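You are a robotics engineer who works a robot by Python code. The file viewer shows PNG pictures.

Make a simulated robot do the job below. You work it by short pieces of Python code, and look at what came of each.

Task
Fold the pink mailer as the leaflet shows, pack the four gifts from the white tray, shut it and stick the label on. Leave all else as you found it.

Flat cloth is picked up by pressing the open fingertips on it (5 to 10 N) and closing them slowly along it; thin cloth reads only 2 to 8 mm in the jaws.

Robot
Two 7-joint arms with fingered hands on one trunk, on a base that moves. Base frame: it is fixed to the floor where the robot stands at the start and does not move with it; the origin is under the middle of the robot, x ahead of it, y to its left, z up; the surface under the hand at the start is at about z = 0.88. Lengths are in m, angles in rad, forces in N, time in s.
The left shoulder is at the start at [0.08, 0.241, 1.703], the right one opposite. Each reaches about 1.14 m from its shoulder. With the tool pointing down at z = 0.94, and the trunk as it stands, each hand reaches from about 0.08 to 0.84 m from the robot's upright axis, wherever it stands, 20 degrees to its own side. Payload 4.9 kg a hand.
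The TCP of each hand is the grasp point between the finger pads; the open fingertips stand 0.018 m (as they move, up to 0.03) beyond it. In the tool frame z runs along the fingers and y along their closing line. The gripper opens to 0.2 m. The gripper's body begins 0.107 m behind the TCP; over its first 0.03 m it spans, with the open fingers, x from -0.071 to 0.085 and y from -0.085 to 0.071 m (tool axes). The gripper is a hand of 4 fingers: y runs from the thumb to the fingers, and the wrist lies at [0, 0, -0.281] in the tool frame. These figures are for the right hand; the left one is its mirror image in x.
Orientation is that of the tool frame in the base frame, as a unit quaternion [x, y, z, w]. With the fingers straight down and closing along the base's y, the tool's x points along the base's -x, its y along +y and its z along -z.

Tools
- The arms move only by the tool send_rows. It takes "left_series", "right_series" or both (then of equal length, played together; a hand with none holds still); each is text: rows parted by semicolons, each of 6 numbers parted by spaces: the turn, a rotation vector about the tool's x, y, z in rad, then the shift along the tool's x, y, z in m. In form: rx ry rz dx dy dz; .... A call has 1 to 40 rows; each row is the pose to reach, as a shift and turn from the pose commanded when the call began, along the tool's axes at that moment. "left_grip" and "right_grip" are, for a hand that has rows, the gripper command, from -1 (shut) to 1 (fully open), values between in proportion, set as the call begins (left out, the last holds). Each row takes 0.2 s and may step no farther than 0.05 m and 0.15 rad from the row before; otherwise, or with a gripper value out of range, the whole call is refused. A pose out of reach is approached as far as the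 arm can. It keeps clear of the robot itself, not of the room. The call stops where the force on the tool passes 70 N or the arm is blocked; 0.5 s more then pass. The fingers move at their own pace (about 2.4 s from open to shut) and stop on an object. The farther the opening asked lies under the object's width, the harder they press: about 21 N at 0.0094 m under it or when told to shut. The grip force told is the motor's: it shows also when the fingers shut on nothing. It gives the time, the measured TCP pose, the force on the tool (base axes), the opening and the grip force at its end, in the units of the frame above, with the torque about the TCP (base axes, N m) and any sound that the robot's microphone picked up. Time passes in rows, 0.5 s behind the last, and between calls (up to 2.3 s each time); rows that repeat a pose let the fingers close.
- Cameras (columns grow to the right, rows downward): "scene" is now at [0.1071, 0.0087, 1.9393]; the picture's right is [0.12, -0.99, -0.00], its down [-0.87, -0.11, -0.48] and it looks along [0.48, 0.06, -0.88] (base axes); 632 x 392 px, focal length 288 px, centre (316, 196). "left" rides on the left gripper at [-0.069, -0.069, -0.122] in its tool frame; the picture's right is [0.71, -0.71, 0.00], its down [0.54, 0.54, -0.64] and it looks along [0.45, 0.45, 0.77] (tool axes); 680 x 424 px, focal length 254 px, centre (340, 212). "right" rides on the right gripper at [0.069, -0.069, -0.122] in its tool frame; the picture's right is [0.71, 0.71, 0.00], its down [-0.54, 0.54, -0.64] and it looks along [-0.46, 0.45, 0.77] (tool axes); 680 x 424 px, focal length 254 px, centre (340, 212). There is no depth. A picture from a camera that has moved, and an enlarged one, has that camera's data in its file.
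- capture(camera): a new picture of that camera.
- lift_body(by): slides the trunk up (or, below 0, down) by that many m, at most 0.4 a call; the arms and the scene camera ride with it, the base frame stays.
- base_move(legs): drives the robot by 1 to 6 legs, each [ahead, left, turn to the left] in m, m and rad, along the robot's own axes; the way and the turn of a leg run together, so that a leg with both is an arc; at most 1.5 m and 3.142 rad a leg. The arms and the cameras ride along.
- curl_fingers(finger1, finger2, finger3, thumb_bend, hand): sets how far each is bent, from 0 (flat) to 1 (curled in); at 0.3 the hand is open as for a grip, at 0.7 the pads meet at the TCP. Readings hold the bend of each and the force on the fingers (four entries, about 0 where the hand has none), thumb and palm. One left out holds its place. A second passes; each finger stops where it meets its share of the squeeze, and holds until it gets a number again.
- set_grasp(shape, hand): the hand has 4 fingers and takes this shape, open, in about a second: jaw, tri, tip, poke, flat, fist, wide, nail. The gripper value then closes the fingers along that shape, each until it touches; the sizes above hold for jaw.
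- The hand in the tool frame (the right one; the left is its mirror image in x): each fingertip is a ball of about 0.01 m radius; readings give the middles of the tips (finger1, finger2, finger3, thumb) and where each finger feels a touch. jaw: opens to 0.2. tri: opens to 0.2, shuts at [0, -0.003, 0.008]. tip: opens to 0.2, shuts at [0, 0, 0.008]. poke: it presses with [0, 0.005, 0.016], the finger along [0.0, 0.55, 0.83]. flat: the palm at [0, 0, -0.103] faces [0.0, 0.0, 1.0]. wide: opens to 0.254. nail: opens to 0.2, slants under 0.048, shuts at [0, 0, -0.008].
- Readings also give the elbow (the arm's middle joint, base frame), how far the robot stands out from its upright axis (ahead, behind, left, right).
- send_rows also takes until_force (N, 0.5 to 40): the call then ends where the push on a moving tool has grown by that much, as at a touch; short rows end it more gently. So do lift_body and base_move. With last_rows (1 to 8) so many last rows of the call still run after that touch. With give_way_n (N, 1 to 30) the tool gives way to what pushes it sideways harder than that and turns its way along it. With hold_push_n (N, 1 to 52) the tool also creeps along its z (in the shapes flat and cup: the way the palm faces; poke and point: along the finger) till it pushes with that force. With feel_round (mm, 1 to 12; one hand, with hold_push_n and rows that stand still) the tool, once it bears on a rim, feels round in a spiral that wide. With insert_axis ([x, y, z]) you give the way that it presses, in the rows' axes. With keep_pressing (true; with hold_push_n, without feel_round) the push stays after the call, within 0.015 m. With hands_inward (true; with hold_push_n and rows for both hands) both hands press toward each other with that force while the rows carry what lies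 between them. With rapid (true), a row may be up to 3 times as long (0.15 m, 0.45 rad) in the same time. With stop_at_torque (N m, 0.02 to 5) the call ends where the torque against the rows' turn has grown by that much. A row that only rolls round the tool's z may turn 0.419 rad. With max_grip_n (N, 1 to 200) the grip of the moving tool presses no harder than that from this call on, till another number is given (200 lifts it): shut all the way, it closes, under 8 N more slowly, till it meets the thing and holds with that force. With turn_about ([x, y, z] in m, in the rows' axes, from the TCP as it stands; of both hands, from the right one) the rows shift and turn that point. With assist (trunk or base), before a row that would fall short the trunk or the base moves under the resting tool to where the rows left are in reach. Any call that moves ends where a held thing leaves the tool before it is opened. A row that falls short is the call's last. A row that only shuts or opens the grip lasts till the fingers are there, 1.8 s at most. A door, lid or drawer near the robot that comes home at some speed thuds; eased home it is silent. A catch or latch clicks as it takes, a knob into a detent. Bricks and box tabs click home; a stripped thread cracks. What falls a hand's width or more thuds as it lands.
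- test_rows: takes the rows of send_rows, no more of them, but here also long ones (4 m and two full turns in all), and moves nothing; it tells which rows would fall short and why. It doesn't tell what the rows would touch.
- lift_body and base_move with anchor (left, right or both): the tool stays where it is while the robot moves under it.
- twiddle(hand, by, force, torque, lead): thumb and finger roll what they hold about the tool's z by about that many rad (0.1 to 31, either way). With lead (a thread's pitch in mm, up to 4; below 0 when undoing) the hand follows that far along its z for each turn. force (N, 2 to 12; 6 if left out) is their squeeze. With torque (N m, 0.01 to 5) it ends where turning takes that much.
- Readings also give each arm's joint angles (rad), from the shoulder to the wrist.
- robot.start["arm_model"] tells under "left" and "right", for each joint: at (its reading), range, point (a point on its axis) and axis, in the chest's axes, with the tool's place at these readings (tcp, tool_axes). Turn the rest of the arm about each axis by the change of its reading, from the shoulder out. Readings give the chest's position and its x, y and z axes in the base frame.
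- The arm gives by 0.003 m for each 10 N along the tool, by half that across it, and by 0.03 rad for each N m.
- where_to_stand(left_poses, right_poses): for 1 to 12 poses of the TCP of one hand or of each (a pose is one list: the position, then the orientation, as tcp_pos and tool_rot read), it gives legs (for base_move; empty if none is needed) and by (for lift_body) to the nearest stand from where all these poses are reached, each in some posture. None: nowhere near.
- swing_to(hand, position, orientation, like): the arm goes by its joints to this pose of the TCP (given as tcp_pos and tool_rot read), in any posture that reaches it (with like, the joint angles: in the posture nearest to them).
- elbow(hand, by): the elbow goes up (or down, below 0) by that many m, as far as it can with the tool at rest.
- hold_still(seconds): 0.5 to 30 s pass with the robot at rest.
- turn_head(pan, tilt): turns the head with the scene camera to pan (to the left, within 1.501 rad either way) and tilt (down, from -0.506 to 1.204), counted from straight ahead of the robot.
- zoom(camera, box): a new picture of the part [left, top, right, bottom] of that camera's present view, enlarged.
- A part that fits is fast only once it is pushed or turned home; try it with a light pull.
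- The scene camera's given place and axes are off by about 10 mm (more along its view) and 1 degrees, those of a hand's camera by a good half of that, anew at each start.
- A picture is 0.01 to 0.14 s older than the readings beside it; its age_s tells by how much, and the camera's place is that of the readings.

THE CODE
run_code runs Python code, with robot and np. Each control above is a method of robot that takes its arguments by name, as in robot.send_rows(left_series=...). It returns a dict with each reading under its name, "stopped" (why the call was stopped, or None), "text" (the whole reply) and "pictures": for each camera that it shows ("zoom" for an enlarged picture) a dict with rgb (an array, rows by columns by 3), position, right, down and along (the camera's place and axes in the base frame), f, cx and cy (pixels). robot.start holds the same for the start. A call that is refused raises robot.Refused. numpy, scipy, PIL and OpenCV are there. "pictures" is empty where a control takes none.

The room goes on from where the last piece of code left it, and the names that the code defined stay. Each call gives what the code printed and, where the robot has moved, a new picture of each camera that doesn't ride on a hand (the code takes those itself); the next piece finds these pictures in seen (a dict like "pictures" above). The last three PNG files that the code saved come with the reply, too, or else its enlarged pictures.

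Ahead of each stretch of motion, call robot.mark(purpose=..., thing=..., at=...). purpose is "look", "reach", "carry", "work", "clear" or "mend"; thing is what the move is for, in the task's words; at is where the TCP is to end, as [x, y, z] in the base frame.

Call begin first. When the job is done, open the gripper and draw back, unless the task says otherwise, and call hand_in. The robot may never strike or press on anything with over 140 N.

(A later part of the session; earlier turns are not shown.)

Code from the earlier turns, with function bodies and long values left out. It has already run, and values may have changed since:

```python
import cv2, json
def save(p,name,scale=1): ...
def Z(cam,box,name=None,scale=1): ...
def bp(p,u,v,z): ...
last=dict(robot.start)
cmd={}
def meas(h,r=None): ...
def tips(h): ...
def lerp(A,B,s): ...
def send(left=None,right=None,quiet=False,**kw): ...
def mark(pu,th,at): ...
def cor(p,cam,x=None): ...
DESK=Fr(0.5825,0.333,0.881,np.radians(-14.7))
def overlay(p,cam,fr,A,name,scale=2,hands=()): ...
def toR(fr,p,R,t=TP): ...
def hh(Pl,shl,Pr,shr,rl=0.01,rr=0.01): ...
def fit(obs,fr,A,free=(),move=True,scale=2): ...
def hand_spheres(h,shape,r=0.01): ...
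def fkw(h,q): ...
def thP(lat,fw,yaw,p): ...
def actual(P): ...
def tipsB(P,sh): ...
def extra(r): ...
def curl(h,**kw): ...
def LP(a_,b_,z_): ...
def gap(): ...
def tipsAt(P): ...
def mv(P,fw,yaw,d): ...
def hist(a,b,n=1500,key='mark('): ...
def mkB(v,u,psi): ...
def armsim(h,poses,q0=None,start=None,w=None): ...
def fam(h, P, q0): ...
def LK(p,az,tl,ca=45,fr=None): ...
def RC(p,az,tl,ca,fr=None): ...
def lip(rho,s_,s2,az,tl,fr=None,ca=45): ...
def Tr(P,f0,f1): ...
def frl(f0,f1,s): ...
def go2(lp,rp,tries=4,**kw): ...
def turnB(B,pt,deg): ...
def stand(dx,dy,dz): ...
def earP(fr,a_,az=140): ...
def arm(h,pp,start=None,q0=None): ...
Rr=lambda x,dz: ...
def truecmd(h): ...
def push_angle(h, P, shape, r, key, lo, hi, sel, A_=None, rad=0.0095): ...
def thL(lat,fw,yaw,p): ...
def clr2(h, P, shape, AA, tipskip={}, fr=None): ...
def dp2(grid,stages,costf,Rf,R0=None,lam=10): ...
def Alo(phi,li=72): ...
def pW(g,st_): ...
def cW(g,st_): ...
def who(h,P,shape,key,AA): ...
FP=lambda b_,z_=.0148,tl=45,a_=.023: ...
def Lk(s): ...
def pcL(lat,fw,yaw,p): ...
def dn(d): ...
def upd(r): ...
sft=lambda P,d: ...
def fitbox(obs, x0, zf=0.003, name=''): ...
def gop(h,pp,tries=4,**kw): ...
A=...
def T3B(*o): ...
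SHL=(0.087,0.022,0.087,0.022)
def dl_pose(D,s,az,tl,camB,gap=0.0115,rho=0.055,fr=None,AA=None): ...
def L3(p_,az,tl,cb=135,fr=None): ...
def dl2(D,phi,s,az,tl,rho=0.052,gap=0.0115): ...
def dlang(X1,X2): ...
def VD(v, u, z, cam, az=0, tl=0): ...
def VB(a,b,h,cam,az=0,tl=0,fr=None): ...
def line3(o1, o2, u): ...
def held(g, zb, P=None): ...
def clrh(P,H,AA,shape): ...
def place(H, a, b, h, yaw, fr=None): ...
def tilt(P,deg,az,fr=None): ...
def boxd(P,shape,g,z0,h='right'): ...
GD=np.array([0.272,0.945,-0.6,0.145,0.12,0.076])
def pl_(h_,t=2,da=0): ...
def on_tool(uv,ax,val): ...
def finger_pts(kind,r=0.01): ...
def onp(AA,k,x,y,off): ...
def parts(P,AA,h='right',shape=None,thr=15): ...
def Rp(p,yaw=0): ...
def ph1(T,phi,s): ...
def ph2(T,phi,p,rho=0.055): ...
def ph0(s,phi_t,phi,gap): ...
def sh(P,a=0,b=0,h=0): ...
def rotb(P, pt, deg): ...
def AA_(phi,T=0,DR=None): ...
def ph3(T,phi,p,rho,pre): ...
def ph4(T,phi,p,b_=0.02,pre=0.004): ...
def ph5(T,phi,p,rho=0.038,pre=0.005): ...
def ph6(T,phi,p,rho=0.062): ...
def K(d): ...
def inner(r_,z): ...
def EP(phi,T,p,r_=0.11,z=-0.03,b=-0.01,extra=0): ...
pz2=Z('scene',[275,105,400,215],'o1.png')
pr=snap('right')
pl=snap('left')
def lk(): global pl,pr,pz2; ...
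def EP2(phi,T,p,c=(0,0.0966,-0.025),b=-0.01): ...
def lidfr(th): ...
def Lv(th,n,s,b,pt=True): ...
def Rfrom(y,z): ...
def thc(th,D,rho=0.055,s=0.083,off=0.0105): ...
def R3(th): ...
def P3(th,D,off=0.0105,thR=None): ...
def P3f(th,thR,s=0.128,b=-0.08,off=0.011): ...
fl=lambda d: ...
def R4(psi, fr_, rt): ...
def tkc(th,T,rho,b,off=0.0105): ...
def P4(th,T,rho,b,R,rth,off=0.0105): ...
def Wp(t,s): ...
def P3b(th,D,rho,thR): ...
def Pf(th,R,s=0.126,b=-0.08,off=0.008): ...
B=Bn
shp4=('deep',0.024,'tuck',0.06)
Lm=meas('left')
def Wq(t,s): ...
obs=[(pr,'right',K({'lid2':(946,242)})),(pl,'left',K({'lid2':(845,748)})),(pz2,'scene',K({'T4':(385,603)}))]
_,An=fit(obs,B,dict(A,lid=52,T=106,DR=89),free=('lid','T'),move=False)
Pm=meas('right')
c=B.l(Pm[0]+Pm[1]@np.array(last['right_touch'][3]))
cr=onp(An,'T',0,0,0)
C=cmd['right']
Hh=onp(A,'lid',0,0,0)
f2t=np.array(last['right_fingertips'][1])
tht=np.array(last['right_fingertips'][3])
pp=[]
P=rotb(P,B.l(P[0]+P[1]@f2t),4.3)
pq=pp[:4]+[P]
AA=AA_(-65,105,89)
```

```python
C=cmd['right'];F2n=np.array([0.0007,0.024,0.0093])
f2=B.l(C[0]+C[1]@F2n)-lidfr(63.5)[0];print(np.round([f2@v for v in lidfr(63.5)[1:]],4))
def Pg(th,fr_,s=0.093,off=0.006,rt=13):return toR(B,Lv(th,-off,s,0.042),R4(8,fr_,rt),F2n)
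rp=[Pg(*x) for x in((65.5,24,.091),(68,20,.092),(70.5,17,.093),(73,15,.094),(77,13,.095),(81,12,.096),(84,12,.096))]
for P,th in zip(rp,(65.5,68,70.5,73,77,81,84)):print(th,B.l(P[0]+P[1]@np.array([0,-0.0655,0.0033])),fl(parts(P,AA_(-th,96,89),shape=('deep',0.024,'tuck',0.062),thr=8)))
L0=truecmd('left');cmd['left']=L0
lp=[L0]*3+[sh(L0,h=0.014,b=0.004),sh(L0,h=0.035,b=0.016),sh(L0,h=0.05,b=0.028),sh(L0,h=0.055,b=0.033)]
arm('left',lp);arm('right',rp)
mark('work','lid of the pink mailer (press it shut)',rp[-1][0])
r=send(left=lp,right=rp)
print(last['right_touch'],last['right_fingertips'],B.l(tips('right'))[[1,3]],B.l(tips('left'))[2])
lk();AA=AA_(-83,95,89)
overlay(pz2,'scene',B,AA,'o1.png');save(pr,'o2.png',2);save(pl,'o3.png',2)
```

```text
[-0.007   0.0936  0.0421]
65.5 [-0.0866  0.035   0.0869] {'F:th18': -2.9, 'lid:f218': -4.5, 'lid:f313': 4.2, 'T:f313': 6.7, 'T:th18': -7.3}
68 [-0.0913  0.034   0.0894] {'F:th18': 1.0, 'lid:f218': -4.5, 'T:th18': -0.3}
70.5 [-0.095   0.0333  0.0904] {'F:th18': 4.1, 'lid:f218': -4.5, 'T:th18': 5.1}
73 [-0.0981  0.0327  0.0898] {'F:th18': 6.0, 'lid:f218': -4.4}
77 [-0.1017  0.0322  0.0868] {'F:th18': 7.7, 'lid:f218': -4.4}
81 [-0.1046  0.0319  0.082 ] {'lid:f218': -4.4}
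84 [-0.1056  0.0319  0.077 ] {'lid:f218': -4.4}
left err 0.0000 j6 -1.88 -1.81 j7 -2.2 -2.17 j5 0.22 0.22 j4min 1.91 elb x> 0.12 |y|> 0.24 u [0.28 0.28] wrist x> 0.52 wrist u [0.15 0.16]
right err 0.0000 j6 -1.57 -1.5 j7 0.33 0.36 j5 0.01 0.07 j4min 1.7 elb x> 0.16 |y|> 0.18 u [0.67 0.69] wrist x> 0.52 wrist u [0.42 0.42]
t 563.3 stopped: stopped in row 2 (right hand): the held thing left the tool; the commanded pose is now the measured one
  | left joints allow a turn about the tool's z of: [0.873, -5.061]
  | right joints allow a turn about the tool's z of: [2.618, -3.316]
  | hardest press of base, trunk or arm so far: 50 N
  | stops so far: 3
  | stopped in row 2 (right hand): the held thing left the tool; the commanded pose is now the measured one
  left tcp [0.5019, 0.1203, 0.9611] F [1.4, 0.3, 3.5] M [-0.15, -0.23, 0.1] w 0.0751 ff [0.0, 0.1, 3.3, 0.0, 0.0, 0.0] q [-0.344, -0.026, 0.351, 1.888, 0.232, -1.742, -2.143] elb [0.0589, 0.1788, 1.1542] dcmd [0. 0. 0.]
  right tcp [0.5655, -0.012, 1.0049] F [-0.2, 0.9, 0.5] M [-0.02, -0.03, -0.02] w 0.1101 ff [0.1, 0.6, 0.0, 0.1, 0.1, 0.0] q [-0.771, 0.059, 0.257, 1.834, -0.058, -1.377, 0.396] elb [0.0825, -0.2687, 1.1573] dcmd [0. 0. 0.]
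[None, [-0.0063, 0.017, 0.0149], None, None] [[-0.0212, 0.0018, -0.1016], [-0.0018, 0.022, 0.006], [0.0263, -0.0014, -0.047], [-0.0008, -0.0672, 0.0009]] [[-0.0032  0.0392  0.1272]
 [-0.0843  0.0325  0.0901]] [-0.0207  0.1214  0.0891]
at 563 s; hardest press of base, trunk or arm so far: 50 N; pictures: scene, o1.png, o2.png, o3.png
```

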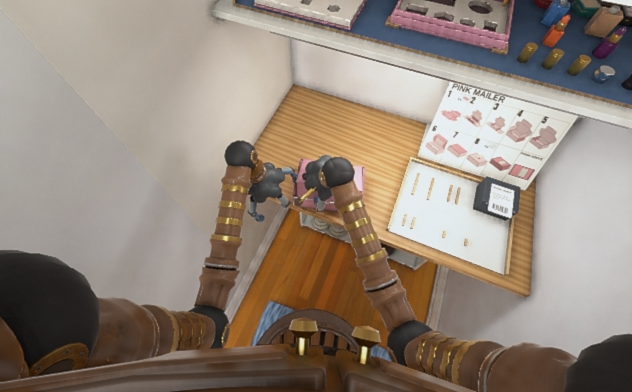

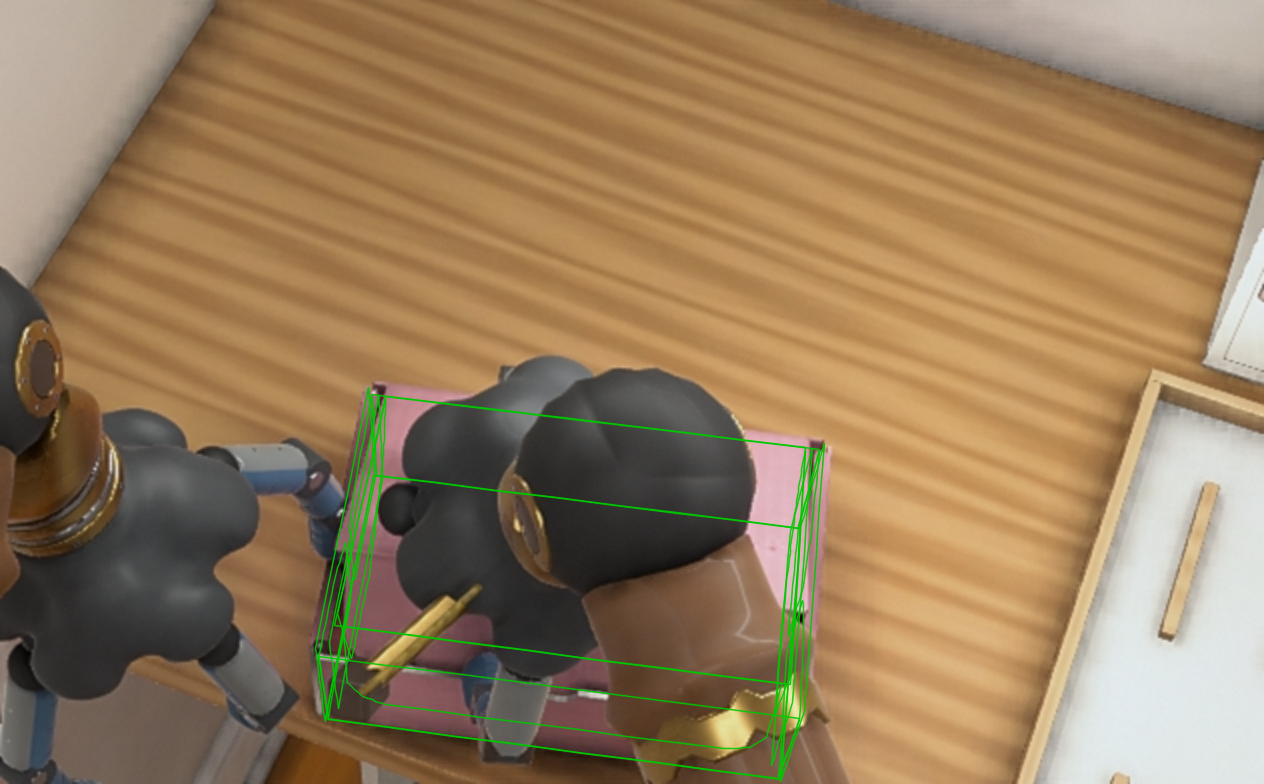

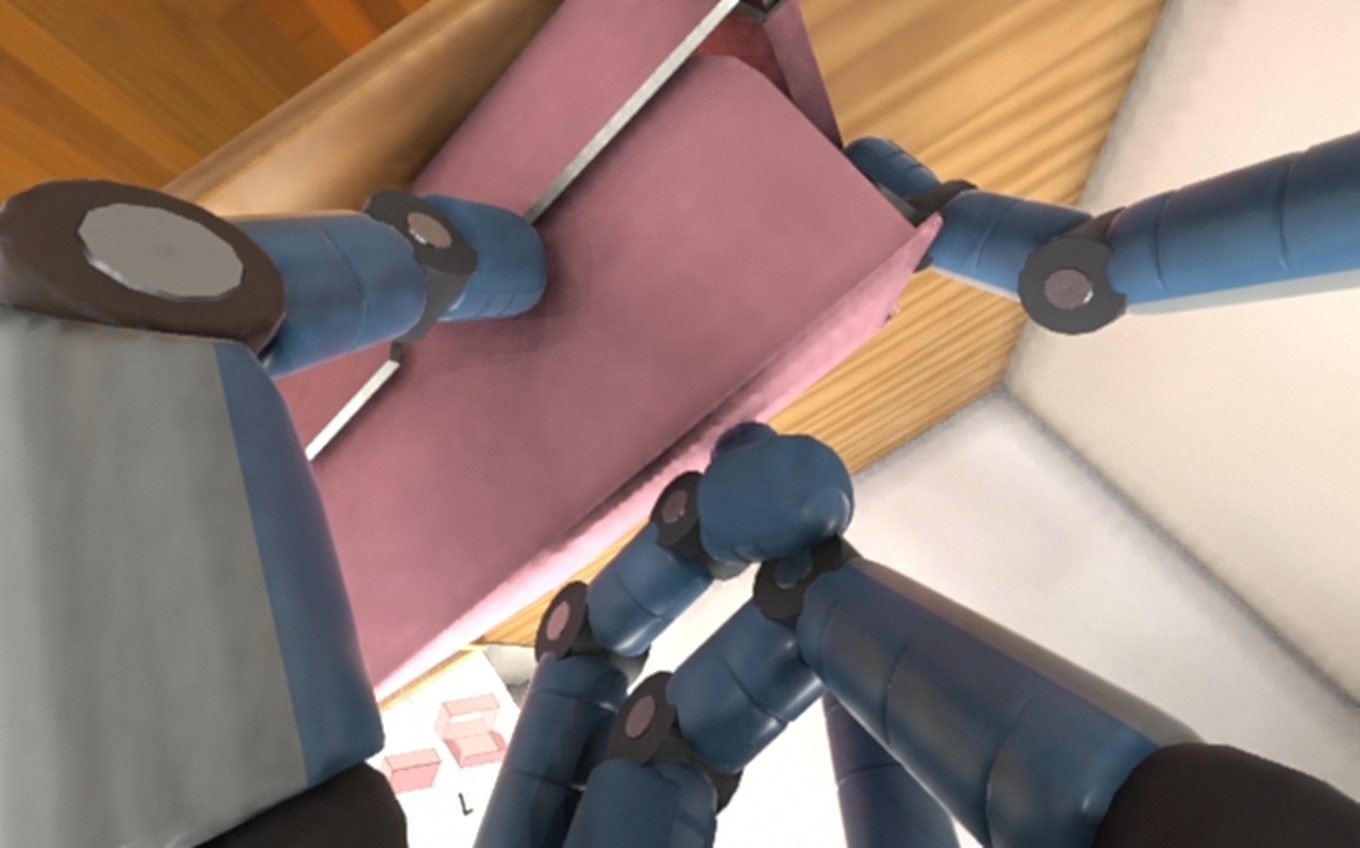

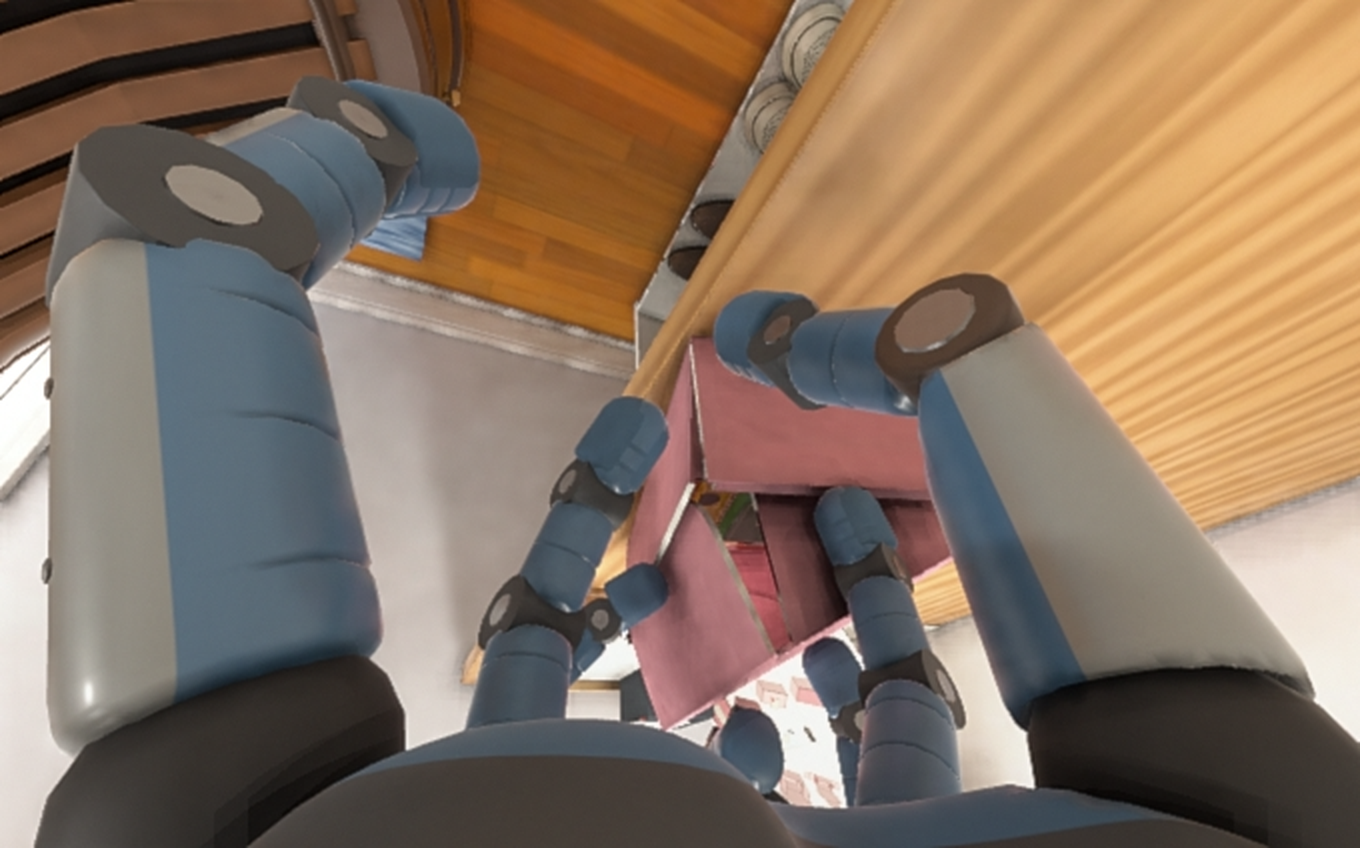

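```python
cmd['left']=truecmd('left');cmd['right']=truecmd('right');L0=cmd['left']
rq=[lerp(cmd['right'],rp[1],0.5)]+rp[1:]
lp=[L0,sh(L0,h=0.012,b=0.004),sh(L0,h=0.032,b=0.015),sh(L0,h=0.048,b=0.027),sh(L0,h=0.055,b=0.033)]
r=go2(lp,rq)
print(last['right_touch'],last['right_fingertips'],B.l(tips('right'))[[1,3]],B.l(tips('left'))[2])
lk();AA=AA_(-83,95,89)
overlay(pz2,'scene',B,AA,'o1.png');save(pr,'o2.png',2);save(pl,'o3.png',2)
```

```text
t 565.2 stopped: None
  | left joints allow a turn about the tool's z of: [0.698, -5.061]
  | right joints allow a turn about the tool's z of: [2.618, -3.316]
  | hardest press of base, trunk or arm so far: 50 N
  | stops so far: 3
  left tcp [0.5014, 0.1536, 1.015] F [0.0, -0.1, 0.2] M [0.02, -0.02, 0.0] w 0.0751 ff [0.1, 0.0, 0.0, 0.1, 0.1, 0.0] q [-0.298, 0.019, 0.386, 1.976, 0.225, -1.899, -2.197] elb [0.0777, 0.1731, 1.1586] dcmd [0.2 0.2 0.4]
  right tcp [0.5464, -0.0136, 0.9784] F [0.0, 1.5, 3.5] M [0.01, -0.13, 0.05] w 0.1101 ff [0.1, 2.9, 0.0, 0.0, 0.0, 0.0] q [-0.724, 0.152, 0.286, 1.721, 0.065, -1.583, 0.346] elb [0.1178, -0.2433, 1.1653] dcmd [-1.9 -0.8  0.9]
[None, [-0.0045, 0.0297, 0.0225], None, None] [[-0.0212, 0.0018, -0.1016], [0.0014, 0.031, 0.0112], [0.0263, -0.0014, -0.047], [-0.0008, -0.0672, 0.0009]] [[-0.0125  0.0428  0.0925]
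 [-0.1095  0.0298  0.0796]] [-0.019   0.1529  0.1429]
at 565 s; hardest press of base, trunk or arm so far: 50 N; pictures: scene, o1.png, o2.png, o3.png
```

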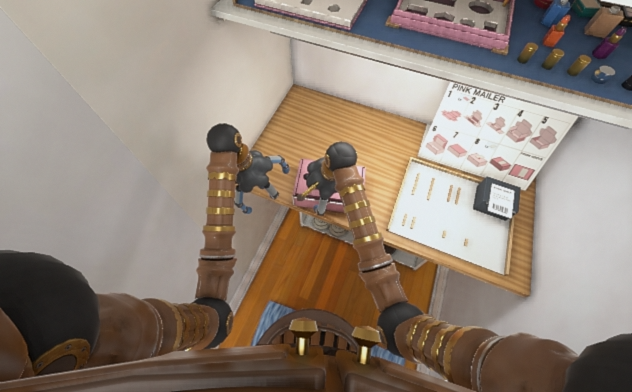

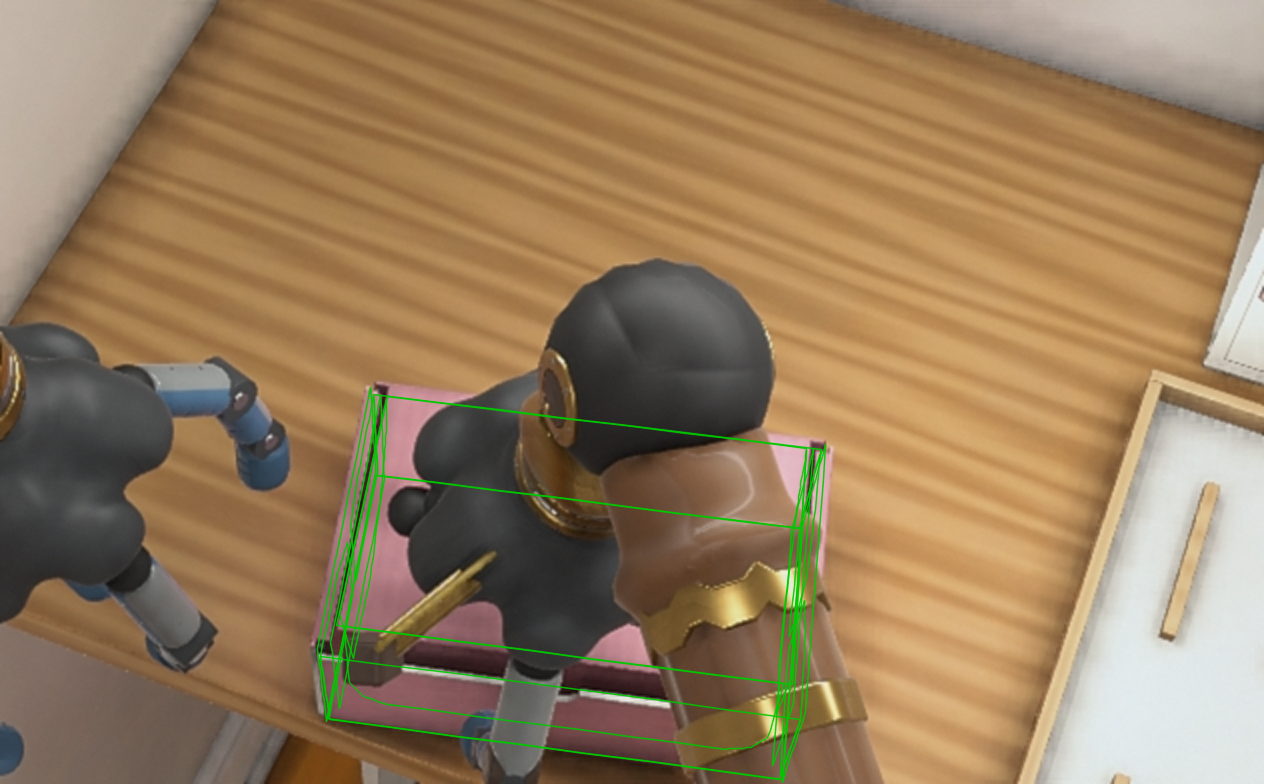

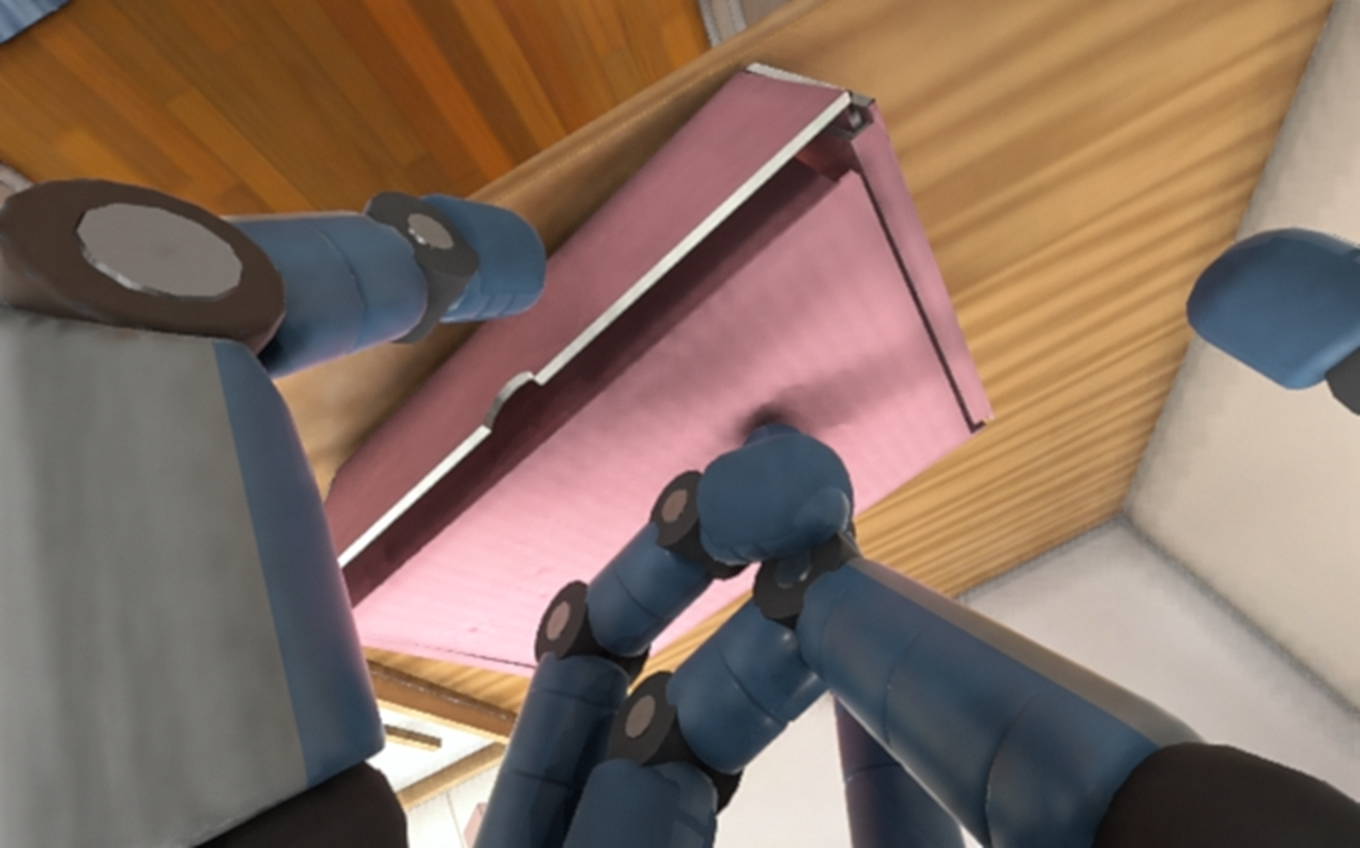

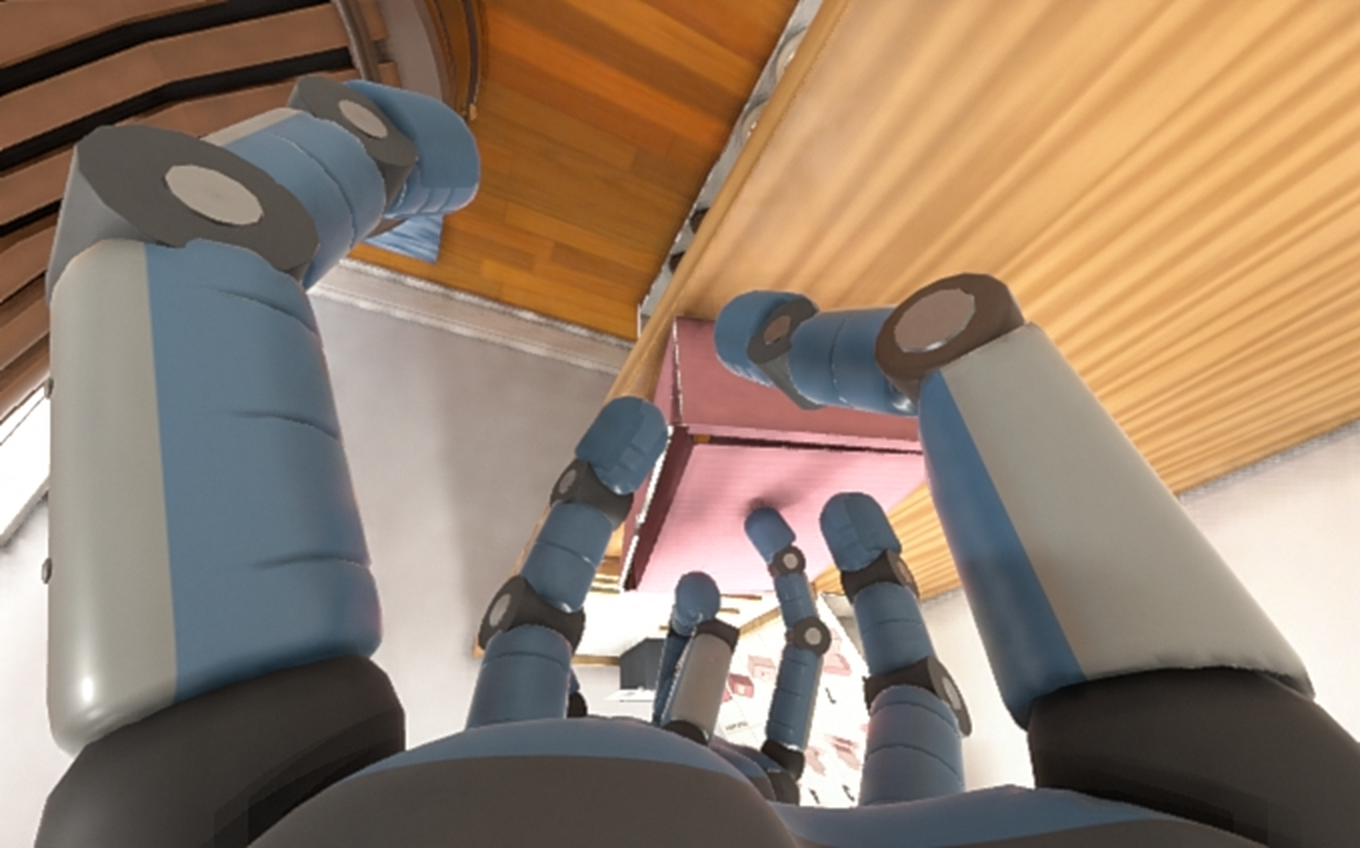

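```python
C=cmd['right']
rq=[sh(C,h=-0.002*i) for i in range(1,6)]
r=send(right=rq,until_force=5)
Pm=meas('right')
print(last['right_touch'],last['right_fingertips'],B.l(tips('right'))[[1,3]],B.l(Pm[0]+Pm[1]@np.array(last['right_touch'][1])))
lk()
save(pz2,'o1.png',2);save(pr,'o2.png',2);Z('left',[290,140,480,320],'o3.png',2)
```

```text
t 566.8 stopped: stopped in row 5 (right hand): the force on the tool changed by as much as was asked; the commanded pose now lies on the row's line, as far along as the tool got
  | right joints allow a turn about the tool's z of: [2.618, -3.316]
  | hardest press of base, trunk or arm so far: 50 N
  | stops so far: 3
  | stopped in row 5 (right hand): the force on the tool changed by as much as was asked; the commanded pose now lies on the row's line, as far along as the tool got
  right tcp [0.5494, -0.0115, 0.9725] F [-0.4, 3.1, 6.2] M [0.01, -0.17, 0.08] w 0.1102 ff [0.0, 5.9, 0.0, 0.1, 0.1, 0.0] q [-0.723, 0.15, 0.284, 1.707, 0.066, -1.566, 0.342] elb [0.1156, -0.249, 1.1656] dcmd [0. 0. 0.]
[None, [-0.0082, 0.0277, 0.0204], None, None] [[-0.0212, 0.0018, -0.1016], [-0.0021, 0.0289, 0.0104], [0.0263, -0.0014, -0.047], [-0.0008, -0.0672, 0.0009]] [[-0.0112  0.0413  0.0862]
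 [-0.1065  0.0315  0.0737]] [-0.0095  0.0374  0.0753]
at 567 s; hardest press of base, trunk or arm so far: 50 N; pictures: scene, o1.png, o2.png, o3.png
```

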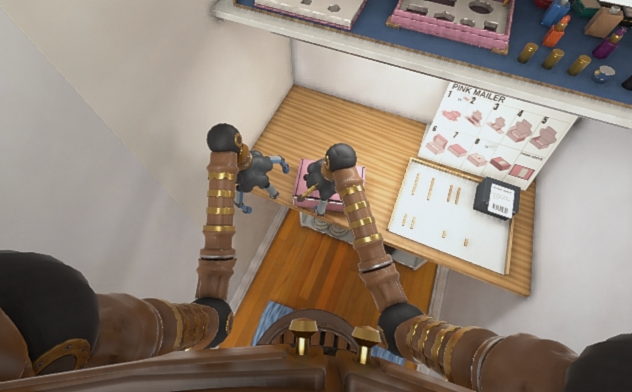

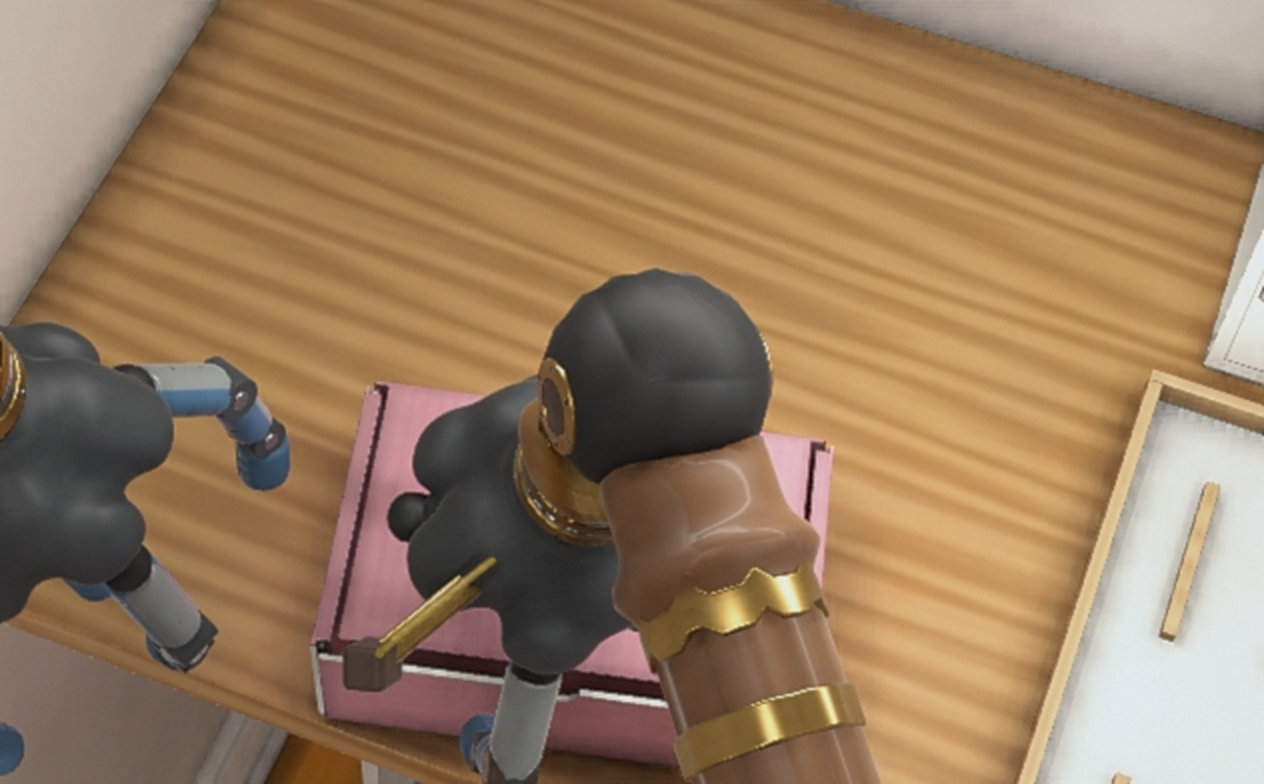

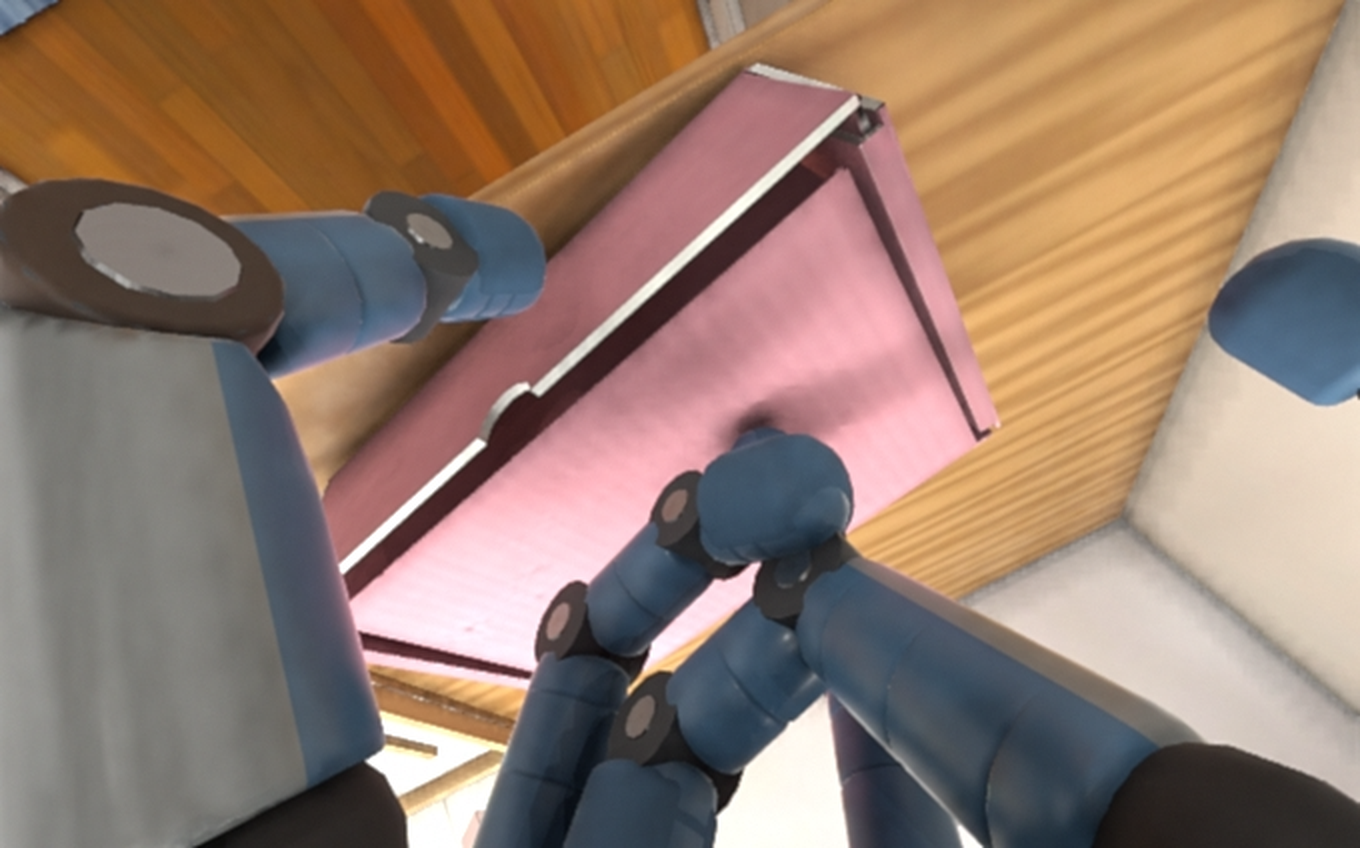

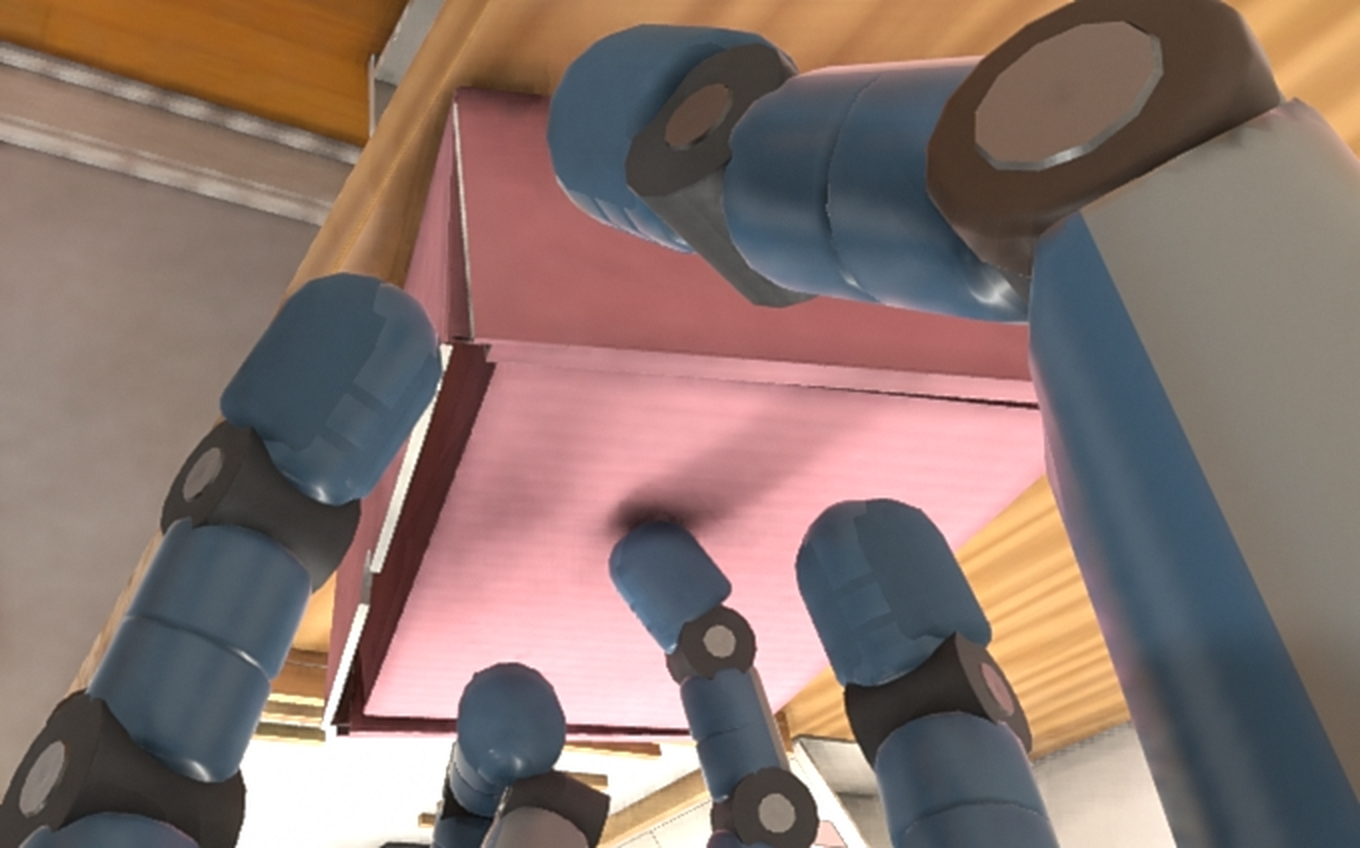

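```python
print(hand_spheres('right','tip',0.01)[:19][[0,8,13,18]])
pd_=Z('scene',[455,165,535,230],'z1.png',2)
pf_=Z('scene',[500,135,565,185],'z2.png',2)
print(GD)
```

```text
[[ 0.055   0.     -0.135   0.0135]
 [ 0.05    0.     -0.051   0.0135]
 [ 0.027   0.     -0.0175  0.012 ]
 [ 0.01    0.      0.0085  0.0095]]
[ 0.272  0.945 -0.6    0.145  0.12   0.076]
at 567 s; hardest press of base, trunk or arm so far: 50 N; pictures: z1.png, z2.png
```

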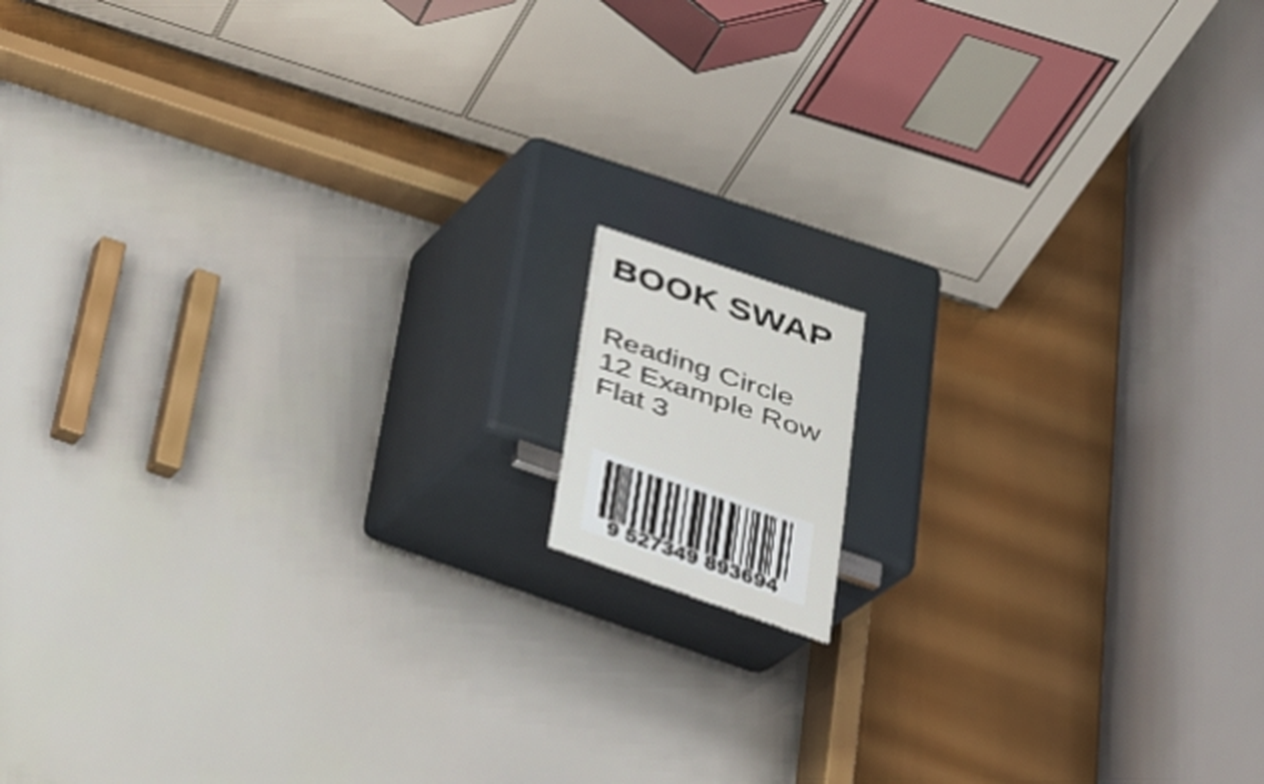

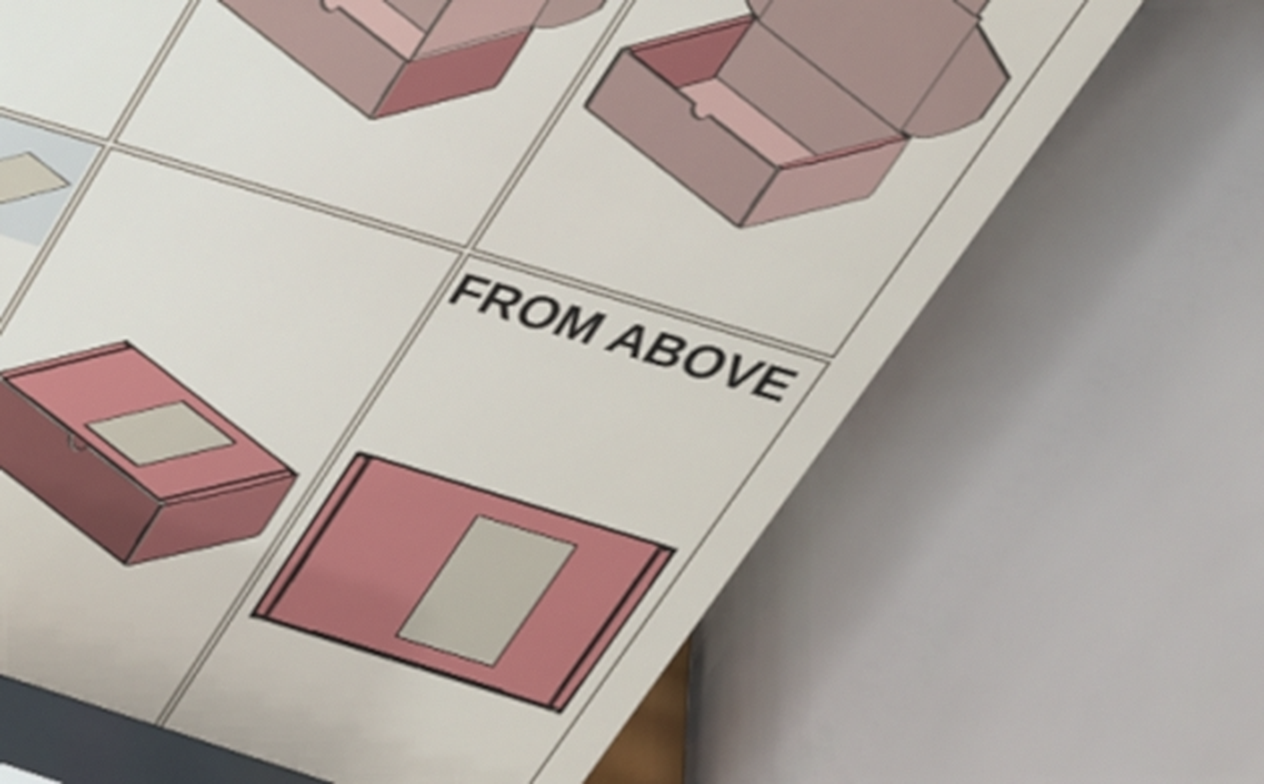

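```python
Hm=cv2.getPerspectiveTransform(np.float32([(358,452),(676,549),(560,712),(251,614)]),np.float32([(0.078,0.122),(0.078,-0.122),(-0.078,-0.122),(-0.078,0.122)]))
Lc=cv2.perspectiveTransform(np.float32([[(478,515),(577,546),(494,666),(396,635)]]),Hm)[0];print(Lc,Lc.mean(0))
Z('scene',[415,75,580,195],'z1.png',2);Z('scene',[440,125,525,180],'z2.png',2)
q=cor(pd_,'scene');print([DESK.l(bp(q,u/2,v/2,0.881+0.0832)).round(4) for u,v in((548,546),(830,642),(865,313),(598,226))])
```

```text
[[ 0.0574  0.0173]
 [ 0.0569 -0.059 ]
 [-0.0579 -0.0595]
 [-0.0579  0.0174]] [-0.0004 -0.0209]
[array([ 0.2029, -0.9068,  0.0832]), array([ 0.2026, -0.9832,  0.0832]), array([ 0.3167, -0.9845,  0.0832]), array([ 0.3171, -0.9085,  0.0832])]
at 567 s; hardest press of base, trunk or arm so far: 50 N; pictures: z1.png, z2.png
```

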